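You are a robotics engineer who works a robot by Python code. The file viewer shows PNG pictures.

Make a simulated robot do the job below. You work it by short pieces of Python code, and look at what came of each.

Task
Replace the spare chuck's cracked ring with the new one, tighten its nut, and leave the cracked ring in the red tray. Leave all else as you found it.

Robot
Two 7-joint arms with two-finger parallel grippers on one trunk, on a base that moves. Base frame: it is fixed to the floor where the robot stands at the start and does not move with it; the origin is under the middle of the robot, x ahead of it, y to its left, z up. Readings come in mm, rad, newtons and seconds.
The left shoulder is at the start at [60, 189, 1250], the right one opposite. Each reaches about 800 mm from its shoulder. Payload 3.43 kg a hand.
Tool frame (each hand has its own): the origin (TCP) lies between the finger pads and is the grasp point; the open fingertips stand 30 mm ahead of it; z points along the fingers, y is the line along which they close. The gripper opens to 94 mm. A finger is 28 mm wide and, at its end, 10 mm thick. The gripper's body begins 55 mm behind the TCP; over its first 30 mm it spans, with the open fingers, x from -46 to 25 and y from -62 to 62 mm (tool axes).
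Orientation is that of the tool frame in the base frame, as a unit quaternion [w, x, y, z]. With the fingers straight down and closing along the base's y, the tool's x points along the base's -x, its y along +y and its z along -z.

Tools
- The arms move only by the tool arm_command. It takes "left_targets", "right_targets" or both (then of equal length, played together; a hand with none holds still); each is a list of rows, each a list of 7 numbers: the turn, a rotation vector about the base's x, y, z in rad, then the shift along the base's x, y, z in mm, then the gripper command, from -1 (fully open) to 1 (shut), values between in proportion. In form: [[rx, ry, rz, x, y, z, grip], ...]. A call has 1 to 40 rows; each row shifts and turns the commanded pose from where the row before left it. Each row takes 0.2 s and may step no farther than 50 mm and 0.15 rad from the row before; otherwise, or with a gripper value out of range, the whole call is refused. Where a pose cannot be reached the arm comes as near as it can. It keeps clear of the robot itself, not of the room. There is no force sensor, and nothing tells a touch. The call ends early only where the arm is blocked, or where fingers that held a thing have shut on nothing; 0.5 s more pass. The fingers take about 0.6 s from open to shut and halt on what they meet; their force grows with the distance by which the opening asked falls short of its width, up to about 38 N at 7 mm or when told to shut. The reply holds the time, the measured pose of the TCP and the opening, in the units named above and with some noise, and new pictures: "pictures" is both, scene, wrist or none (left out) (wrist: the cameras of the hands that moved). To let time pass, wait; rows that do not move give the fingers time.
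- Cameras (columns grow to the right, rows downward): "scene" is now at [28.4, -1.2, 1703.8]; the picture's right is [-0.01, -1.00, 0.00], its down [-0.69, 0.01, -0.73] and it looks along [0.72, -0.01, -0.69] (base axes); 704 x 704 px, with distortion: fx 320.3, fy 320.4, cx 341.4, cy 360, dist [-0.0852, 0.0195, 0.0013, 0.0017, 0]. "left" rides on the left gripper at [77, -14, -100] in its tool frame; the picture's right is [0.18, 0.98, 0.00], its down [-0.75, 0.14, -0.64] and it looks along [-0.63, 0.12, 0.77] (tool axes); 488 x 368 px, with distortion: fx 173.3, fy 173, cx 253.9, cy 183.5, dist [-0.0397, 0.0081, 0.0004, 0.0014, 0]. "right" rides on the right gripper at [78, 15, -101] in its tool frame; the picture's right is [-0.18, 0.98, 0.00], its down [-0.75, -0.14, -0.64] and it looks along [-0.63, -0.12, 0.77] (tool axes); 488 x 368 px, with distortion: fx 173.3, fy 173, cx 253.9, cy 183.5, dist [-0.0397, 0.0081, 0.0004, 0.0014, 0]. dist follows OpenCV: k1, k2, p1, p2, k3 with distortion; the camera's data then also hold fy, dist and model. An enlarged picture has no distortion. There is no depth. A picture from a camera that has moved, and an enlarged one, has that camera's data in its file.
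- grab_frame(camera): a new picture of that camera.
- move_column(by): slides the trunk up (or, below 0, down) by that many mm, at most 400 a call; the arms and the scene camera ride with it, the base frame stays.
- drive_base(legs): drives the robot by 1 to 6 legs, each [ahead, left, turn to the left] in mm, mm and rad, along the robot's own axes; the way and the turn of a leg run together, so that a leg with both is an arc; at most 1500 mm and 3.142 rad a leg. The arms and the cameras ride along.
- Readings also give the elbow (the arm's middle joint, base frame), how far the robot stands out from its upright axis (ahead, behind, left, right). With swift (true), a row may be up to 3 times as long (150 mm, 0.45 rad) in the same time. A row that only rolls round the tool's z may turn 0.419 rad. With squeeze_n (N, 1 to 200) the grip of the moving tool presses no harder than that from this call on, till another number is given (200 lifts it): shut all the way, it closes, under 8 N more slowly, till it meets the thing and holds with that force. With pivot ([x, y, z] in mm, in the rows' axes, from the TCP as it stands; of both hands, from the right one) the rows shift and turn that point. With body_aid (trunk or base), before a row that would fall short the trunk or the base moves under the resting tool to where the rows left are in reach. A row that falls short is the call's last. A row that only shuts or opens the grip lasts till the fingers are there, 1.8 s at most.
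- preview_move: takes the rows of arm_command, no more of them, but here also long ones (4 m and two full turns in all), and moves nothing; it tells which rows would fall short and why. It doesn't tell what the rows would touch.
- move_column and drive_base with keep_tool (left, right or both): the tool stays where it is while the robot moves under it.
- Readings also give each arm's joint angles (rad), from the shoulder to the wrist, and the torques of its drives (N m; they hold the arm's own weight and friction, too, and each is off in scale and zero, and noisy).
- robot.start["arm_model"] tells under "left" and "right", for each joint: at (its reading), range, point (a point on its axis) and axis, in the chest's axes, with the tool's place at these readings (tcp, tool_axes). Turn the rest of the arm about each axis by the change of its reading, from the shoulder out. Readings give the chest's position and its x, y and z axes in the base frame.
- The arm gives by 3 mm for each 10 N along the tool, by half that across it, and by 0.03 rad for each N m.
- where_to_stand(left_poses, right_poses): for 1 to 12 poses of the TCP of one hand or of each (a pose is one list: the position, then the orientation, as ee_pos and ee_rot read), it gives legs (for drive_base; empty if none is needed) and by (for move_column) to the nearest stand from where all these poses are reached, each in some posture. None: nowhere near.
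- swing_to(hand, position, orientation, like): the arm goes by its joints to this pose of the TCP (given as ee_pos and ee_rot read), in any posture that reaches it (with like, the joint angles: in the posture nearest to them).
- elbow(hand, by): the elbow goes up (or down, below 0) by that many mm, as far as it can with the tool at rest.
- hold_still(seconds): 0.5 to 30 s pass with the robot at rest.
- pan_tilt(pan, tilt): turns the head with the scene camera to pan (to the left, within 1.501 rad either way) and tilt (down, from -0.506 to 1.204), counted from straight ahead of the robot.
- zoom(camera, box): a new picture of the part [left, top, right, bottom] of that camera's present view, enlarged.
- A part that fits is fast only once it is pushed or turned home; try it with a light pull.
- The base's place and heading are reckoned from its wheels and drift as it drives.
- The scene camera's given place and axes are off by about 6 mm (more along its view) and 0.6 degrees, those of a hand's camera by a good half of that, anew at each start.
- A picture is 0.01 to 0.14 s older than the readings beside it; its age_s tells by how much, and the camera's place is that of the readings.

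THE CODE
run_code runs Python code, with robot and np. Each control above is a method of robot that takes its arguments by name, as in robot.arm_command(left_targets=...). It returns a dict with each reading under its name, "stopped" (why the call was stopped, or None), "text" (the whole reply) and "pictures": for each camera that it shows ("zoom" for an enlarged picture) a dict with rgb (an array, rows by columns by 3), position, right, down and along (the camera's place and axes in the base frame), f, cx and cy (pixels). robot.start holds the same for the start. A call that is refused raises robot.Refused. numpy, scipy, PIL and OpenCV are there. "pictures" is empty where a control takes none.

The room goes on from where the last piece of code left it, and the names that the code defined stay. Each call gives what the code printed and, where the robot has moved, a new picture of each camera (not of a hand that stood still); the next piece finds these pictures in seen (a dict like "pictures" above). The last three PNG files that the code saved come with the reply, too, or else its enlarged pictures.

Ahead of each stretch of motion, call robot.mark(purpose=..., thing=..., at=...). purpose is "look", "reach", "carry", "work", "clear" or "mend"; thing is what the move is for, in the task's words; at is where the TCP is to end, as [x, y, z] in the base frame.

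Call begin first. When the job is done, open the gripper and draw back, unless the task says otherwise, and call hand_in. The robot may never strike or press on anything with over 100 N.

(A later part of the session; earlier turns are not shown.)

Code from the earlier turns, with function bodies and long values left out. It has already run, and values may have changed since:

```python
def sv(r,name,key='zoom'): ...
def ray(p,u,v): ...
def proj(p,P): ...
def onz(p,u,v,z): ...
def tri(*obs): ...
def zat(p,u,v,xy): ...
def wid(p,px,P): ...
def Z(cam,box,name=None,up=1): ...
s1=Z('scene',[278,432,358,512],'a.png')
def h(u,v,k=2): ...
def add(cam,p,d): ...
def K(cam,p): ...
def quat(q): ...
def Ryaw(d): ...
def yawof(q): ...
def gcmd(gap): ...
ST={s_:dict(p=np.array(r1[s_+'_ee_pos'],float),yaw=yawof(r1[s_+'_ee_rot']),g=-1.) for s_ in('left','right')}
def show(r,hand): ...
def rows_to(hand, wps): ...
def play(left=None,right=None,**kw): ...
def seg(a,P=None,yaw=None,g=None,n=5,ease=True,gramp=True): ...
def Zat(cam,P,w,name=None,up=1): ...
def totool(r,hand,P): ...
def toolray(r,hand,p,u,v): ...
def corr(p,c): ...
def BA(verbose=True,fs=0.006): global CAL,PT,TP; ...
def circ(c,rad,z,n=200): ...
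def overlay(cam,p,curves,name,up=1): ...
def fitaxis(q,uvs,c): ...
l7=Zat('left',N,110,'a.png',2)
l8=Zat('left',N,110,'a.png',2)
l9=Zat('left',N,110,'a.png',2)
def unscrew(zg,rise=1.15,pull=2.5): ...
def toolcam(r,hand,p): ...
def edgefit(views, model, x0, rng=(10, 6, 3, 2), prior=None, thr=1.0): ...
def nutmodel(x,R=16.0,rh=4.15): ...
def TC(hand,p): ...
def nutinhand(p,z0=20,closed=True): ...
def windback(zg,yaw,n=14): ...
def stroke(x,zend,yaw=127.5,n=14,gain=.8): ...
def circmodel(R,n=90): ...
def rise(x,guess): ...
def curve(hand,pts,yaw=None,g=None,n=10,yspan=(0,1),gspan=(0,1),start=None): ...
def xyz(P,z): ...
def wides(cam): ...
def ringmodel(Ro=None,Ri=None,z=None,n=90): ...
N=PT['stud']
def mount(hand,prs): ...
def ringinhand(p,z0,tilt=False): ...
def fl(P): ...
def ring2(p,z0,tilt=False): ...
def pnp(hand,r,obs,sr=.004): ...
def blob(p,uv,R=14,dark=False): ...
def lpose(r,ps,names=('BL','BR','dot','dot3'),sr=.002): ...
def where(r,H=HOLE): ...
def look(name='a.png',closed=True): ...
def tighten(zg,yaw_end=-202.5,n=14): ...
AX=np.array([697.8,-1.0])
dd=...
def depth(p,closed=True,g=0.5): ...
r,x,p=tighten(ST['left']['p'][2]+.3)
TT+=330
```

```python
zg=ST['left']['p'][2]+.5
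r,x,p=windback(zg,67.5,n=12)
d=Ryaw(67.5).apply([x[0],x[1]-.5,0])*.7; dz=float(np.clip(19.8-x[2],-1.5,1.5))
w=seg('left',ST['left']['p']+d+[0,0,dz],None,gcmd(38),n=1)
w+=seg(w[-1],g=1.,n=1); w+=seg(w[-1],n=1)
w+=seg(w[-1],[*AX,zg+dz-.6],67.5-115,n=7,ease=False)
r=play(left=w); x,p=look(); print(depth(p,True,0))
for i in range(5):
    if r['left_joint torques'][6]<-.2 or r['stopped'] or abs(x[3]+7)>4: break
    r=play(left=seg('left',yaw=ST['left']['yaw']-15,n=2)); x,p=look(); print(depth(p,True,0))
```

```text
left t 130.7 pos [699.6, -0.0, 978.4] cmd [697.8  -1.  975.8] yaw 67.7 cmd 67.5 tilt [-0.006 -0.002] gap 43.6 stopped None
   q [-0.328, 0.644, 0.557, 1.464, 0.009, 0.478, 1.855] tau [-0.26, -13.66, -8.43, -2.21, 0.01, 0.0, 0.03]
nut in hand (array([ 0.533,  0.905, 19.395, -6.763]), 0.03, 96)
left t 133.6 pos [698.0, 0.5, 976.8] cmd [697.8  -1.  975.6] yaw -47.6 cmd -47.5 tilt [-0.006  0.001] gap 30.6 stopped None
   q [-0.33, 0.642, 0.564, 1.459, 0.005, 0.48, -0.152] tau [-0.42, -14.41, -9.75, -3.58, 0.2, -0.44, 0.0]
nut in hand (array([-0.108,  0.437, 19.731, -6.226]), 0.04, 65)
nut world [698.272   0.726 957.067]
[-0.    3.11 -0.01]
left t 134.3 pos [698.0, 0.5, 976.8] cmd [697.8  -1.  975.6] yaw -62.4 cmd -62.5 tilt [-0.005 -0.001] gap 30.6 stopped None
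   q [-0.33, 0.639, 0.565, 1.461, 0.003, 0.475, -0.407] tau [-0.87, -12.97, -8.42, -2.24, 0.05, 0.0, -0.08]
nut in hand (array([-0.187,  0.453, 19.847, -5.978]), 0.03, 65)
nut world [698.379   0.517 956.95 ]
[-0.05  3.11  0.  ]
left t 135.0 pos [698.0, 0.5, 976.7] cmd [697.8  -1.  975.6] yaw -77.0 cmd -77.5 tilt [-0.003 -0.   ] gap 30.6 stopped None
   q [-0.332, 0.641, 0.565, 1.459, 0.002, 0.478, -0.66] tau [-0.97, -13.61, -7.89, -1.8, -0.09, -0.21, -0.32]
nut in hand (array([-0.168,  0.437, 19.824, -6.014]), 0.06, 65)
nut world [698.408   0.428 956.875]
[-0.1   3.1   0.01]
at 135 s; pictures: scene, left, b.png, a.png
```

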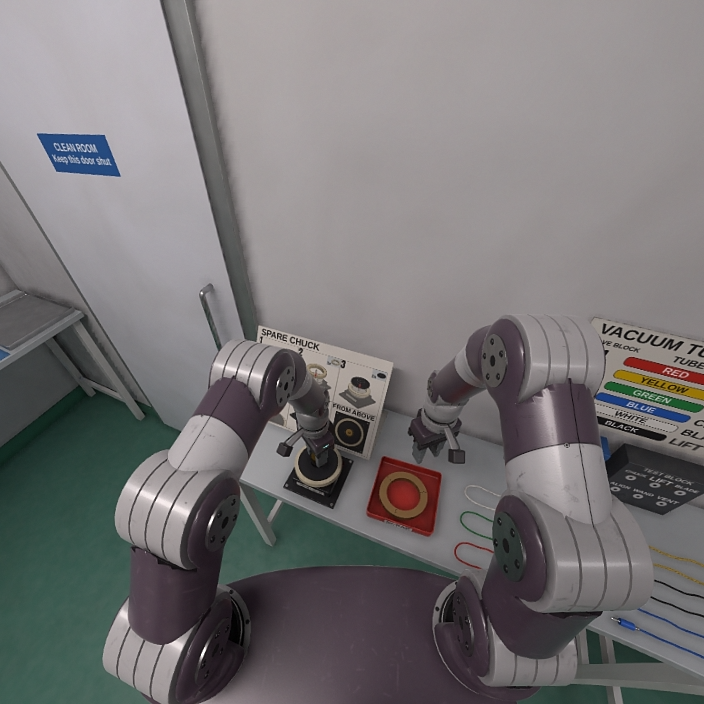

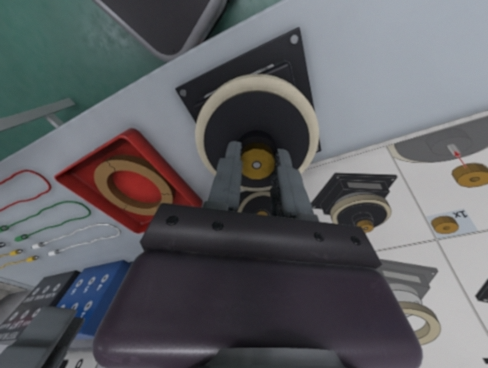

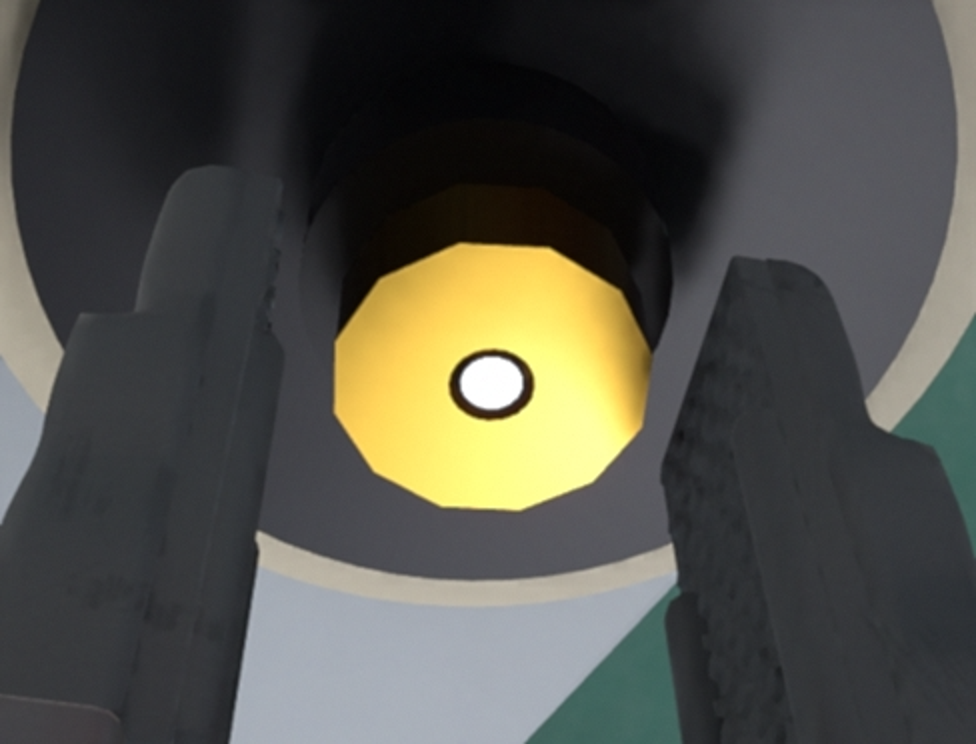

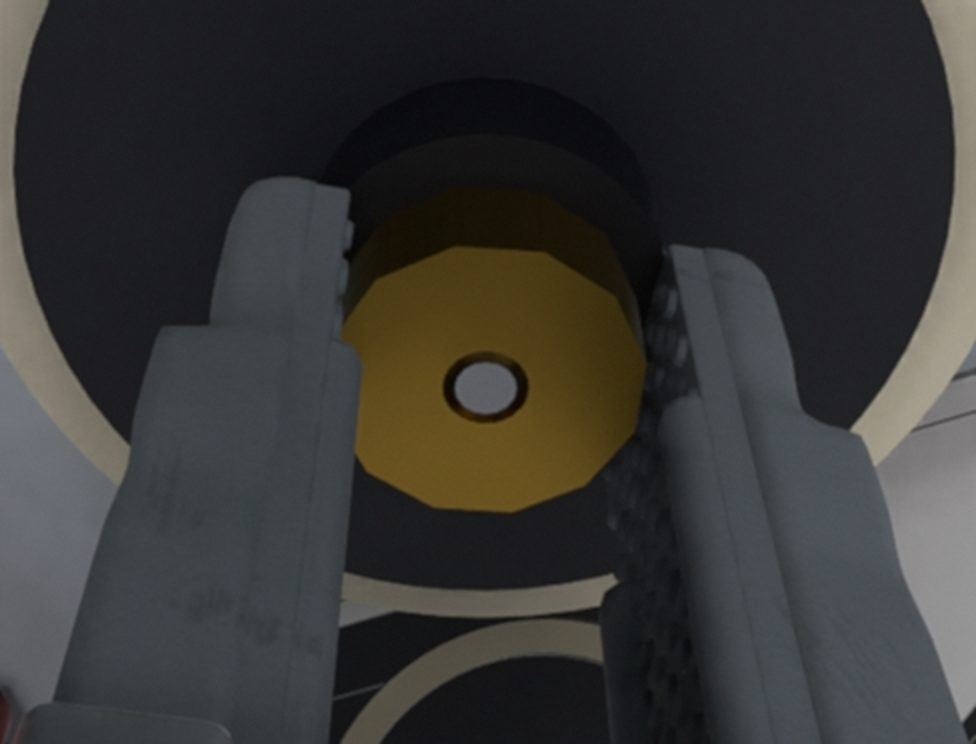

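```python
r=play(left=seg('left',yaw=ST['left']['yaw']-15,n=3)); x,p=look(); print(depth(p,True,0))
if r['left_joint torques'][6]>-.7 and abs(x[3]+6)<3 and not r['stopped']:
    r=play(left=seg('left',yaw=ST['left']['yaw']-10,n=2)); x,p=look(); print(depth(p,True,0))
```

```text
left t 135.9 pos [698.1, -0.5, 976.1] cmd [697.8  -1.  975.6] yaw -92.0 cmd -92.5 tilt [-0.006  0.003] gap 30.9 stopped None
   q [-0.332, 0.641, 0.565, 1.459, -0.002, 0.48, -0.92] tau [0.22, -14.16, -8.1, -1.9, -0.35, 0.04, -0.2]
nut in hand (array([ 0.548,  0.425, 19.576, 14.992]), 0.06, 66)
nut world [698.434   0.09  956.524]
[-0.09  3.1   0.01]
at 136 s; pictures: scene, left, a.png
```

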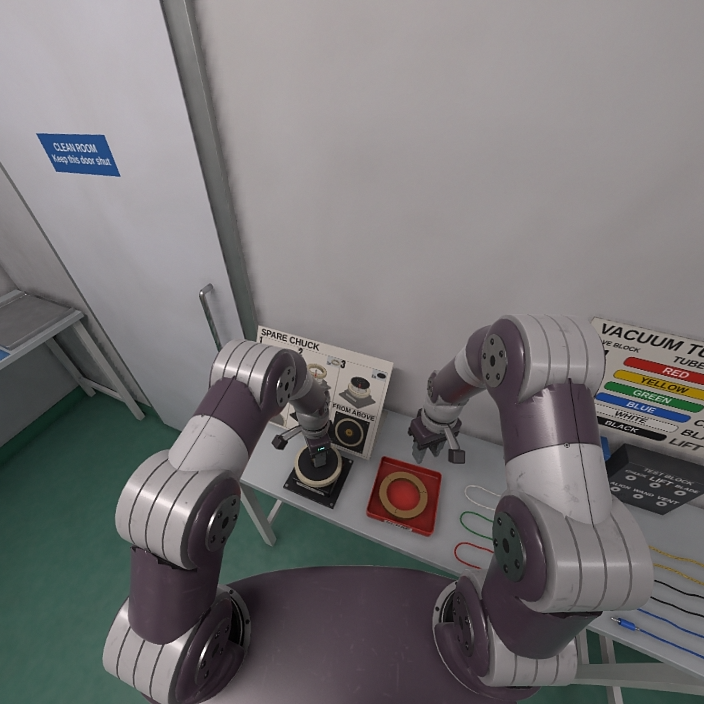

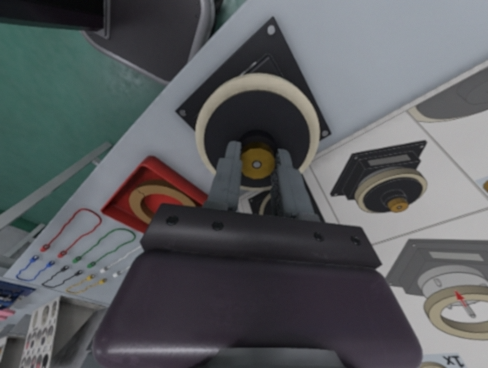

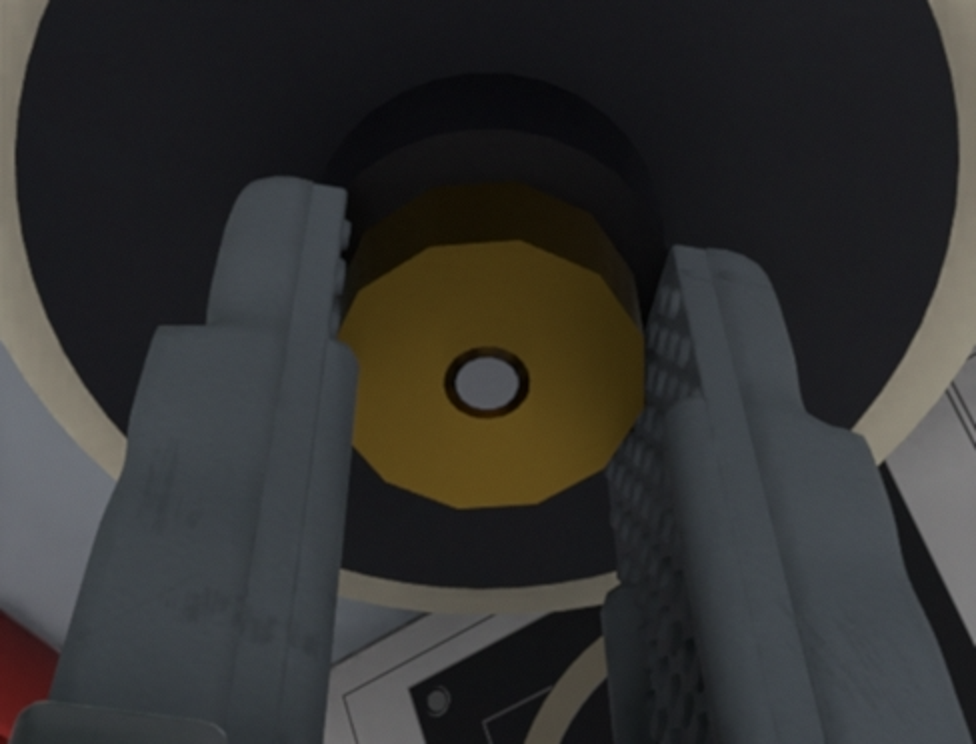

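```python
a0=(yawof(r['left_ee_rot'])-x[3])%30
r=play(left=seg('left',yaw=ST['left']['yaw']-22,n=3,ease=False)); x,p=look(); print(depth(p,True,0))
print('nut angle mod 30: before %.1f after %.1f'%(a0,(yawof(r['left_ee_rot'])-x[3])%30))
```

```text
left t 136.8 pos [697.9, -0.1, 975.9] cmd [697.8  -1.  975.6] yaw -114.0 cmd -114.5 tilt [0.001 0.003] gap 29.1 stopped None
   q [-0.332, 0.639, 0.567, 1.461, -0.003, 0.473, -1.299] tau [-0.54, -12.89, -7.84, -2.02, -0.4, -0.04, -0.36]
nut in hand (array([ 0.041,  0.523, 19.547, -6.905]), 0.03, 66)
nut world [698.406  -0.221 956.352]
[-0.08  3.1   0.02]
nut angle mod 30: before 13.0 after 12.9
at 137 s; pictures: scene, left, a.png
```

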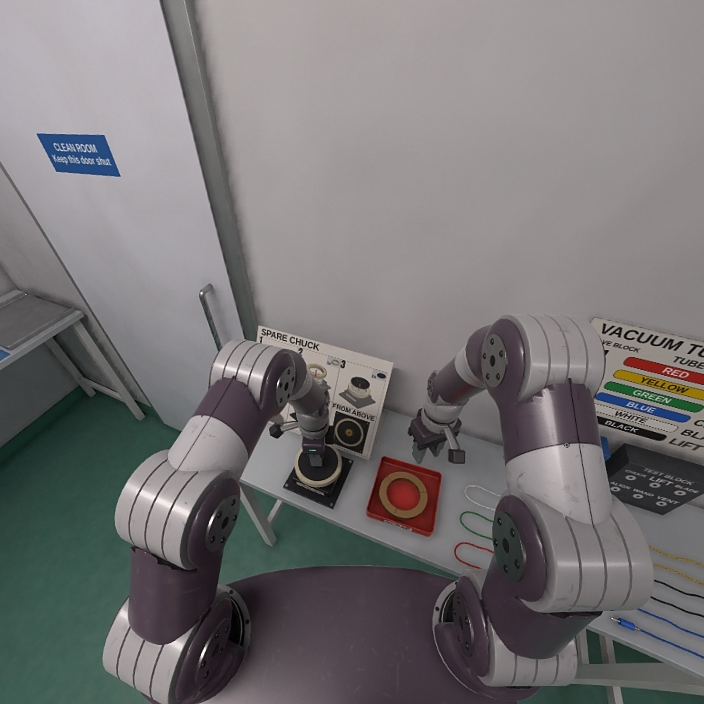

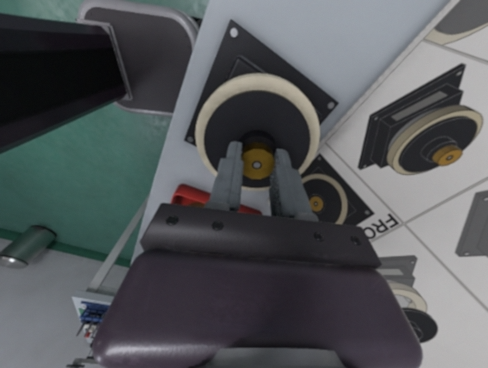

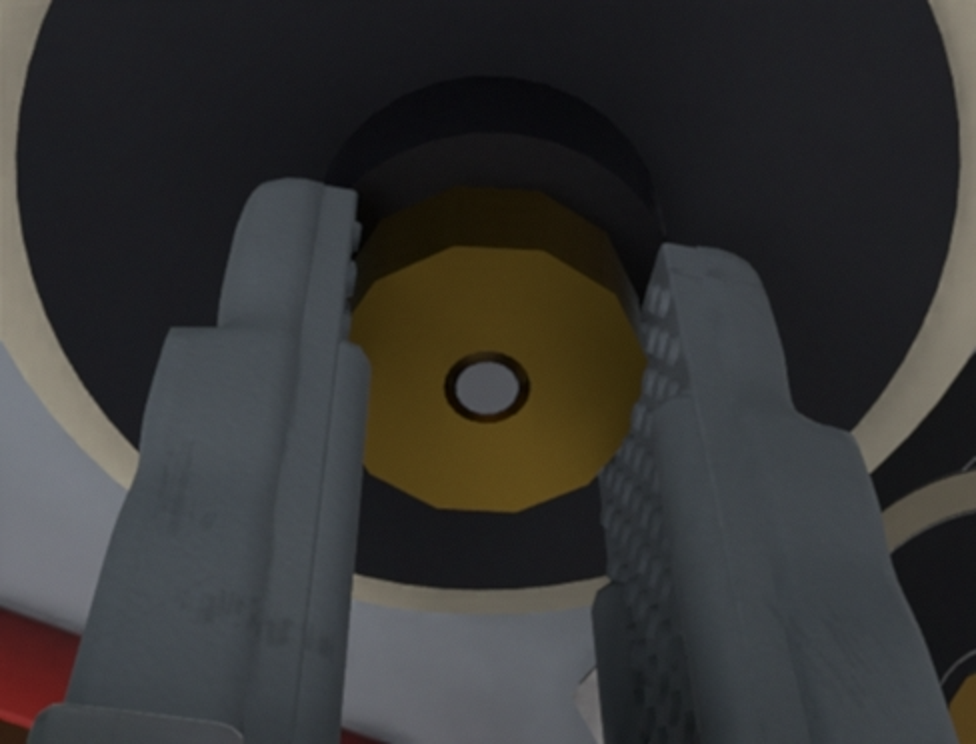

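```python
END=np.array([665,125,1100.])
robot.mark(purpose='clear',thing="spare chuck's nut",at=[float(v) for v in END])
P0=ST['left']['p'].copy()
r=play(left=seg('left',g=gcmd(50),n=1))
w=curve('left',[xyz(P0,1005),xyz(P0,1070),END],g=-1.,n=9,gspan=(0,.6))
r=play(left=w,right=seg('right',g=-1.,n=5))
sf=Z('scene',[278,432,358,512],'a.png'); Z('scene',[200,300,520,620],'b.png'); Zat('left',xyz(N,930),100,'c.png',2)
q=K('scene',sf); c=onz(q,*blob(sf,proj(q,N)[0],14),N[2])
print(edgefit([(q,None)],nutmodel,[c[0],c[1],N[2],13],rng=(4,2),prior=lambda y:[(y[2]-N[2])*5]))
q=K('scene',s1); c=onz(q,351.3,193.3,N[2])
print(edgefit([(q,None)],nutmodel,[c[0],c[1],N[2],0],rng=(4,2),prior=lambda y:[(y[2]-N[2])*5]))
```

```text
left t 137.7 pos [698.7, -0.4, 976.6] cmd [697.8  -1.  975.6] yaw -114.5 cmd -114.5 tilt [-0.     0.004] gap 49.8 stopped None
   q [-0.332, 0.642, 0.567, 1.459, -0.005, 0.475, -1.307] tau [-0.67, -13.79, -8.6, -2.47, 0.02, 0.11, 0.11]
left t 140.7 pos [665.5, 126.0, 1103.2] cmd [ 665.  125. 1100.] yaw -114.7 cmd -114.5 tilt [-0.004  0.002] gap 94.0 stopped None
   q [-0.084, 0.096, 0.569, 1.909, 0.0, 0.569, -1.559] tau [-0.3, -8.67, -7.6, -2.46, 0.01, 0.01, 0.05]
right t 140.7 pos [562.2, -221.7, 1066.3] cmd [ 563.1 -219.8 1065. ] yaw 0.2 cmd 0.0 tilt [-0.002 -0.   ] gap 94.0 stopped None
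   q [0.026, 0.241, 0.586, 1.817, -0.005, 0.499, -0.377] tau [-0.54, -11.27, -8.58, -2.63, 0.06, 0.03, -0.01]
(array([698.546,  -1.658, 956.251,  13.337]), 0.24766327600215177, 96)
(array([697.91 ,  -1.845, 956.261,   0.538]), 0.2547922811890904, 97)
at 141 s; pictures: scene, right, left, a.png, b.png, c.png
```

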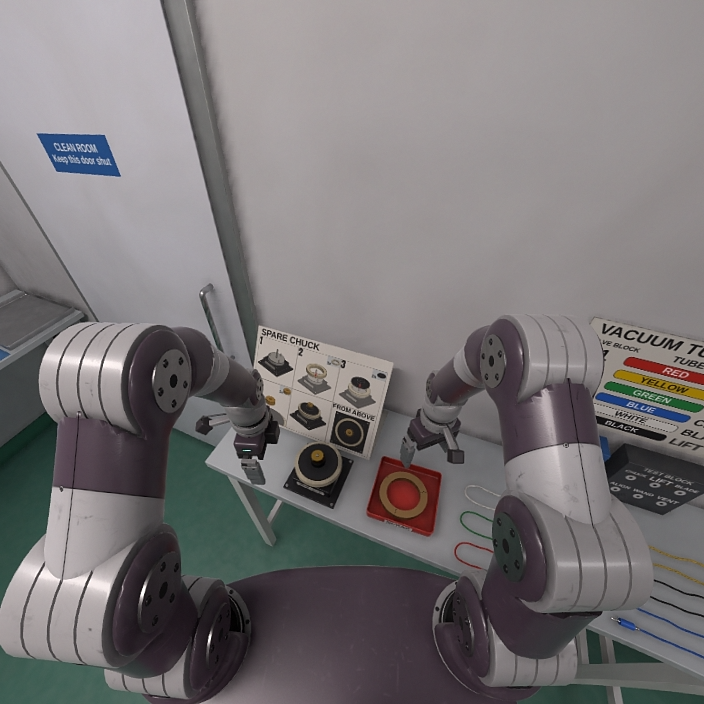

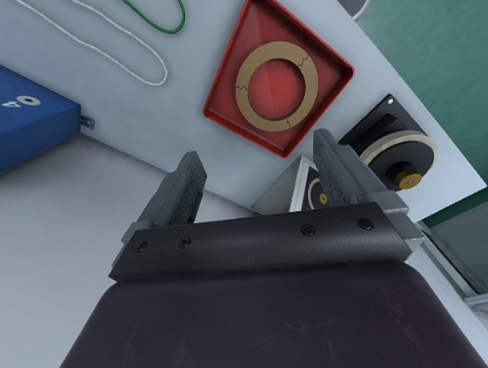

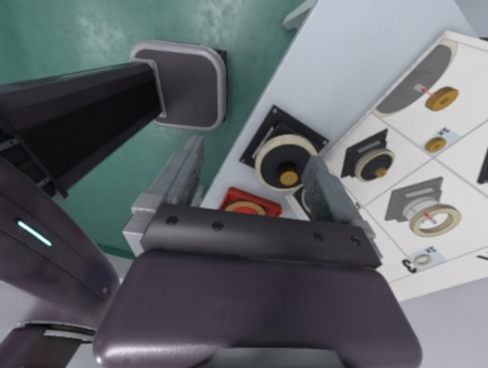

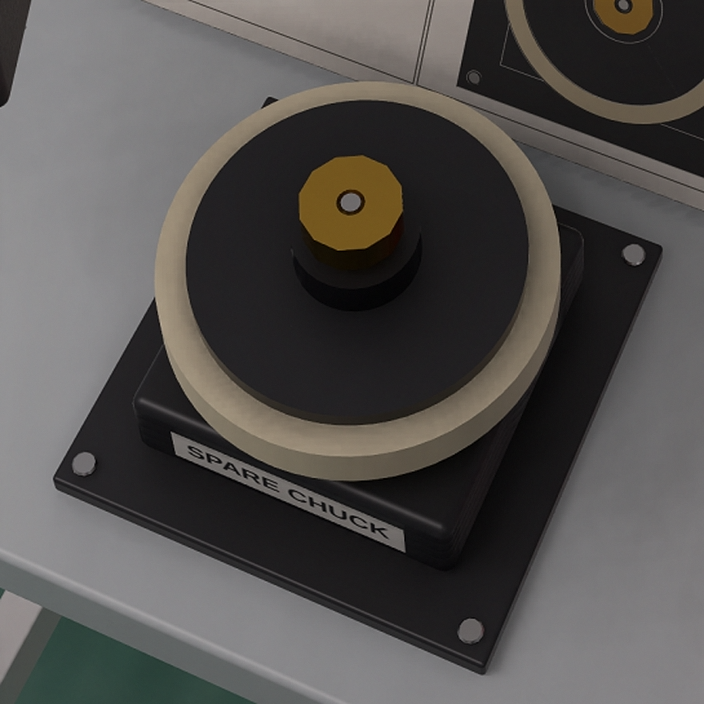

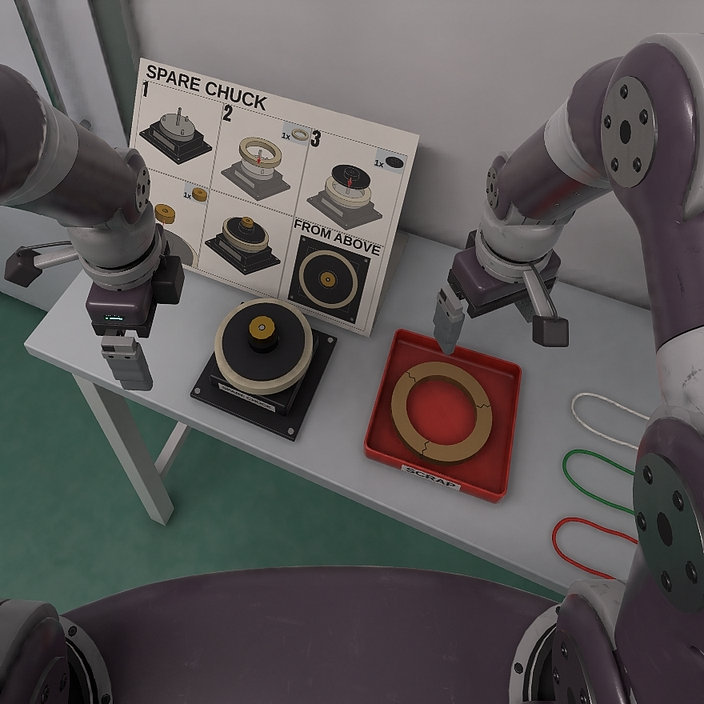

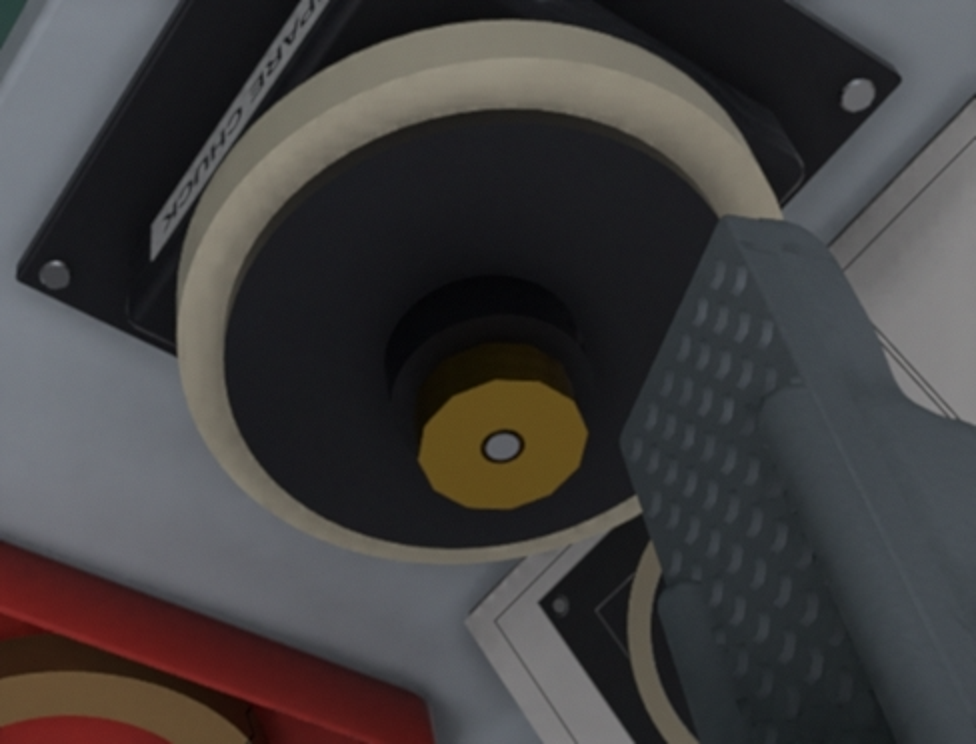

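Request:
hand_in()

```text
Handed in.
```

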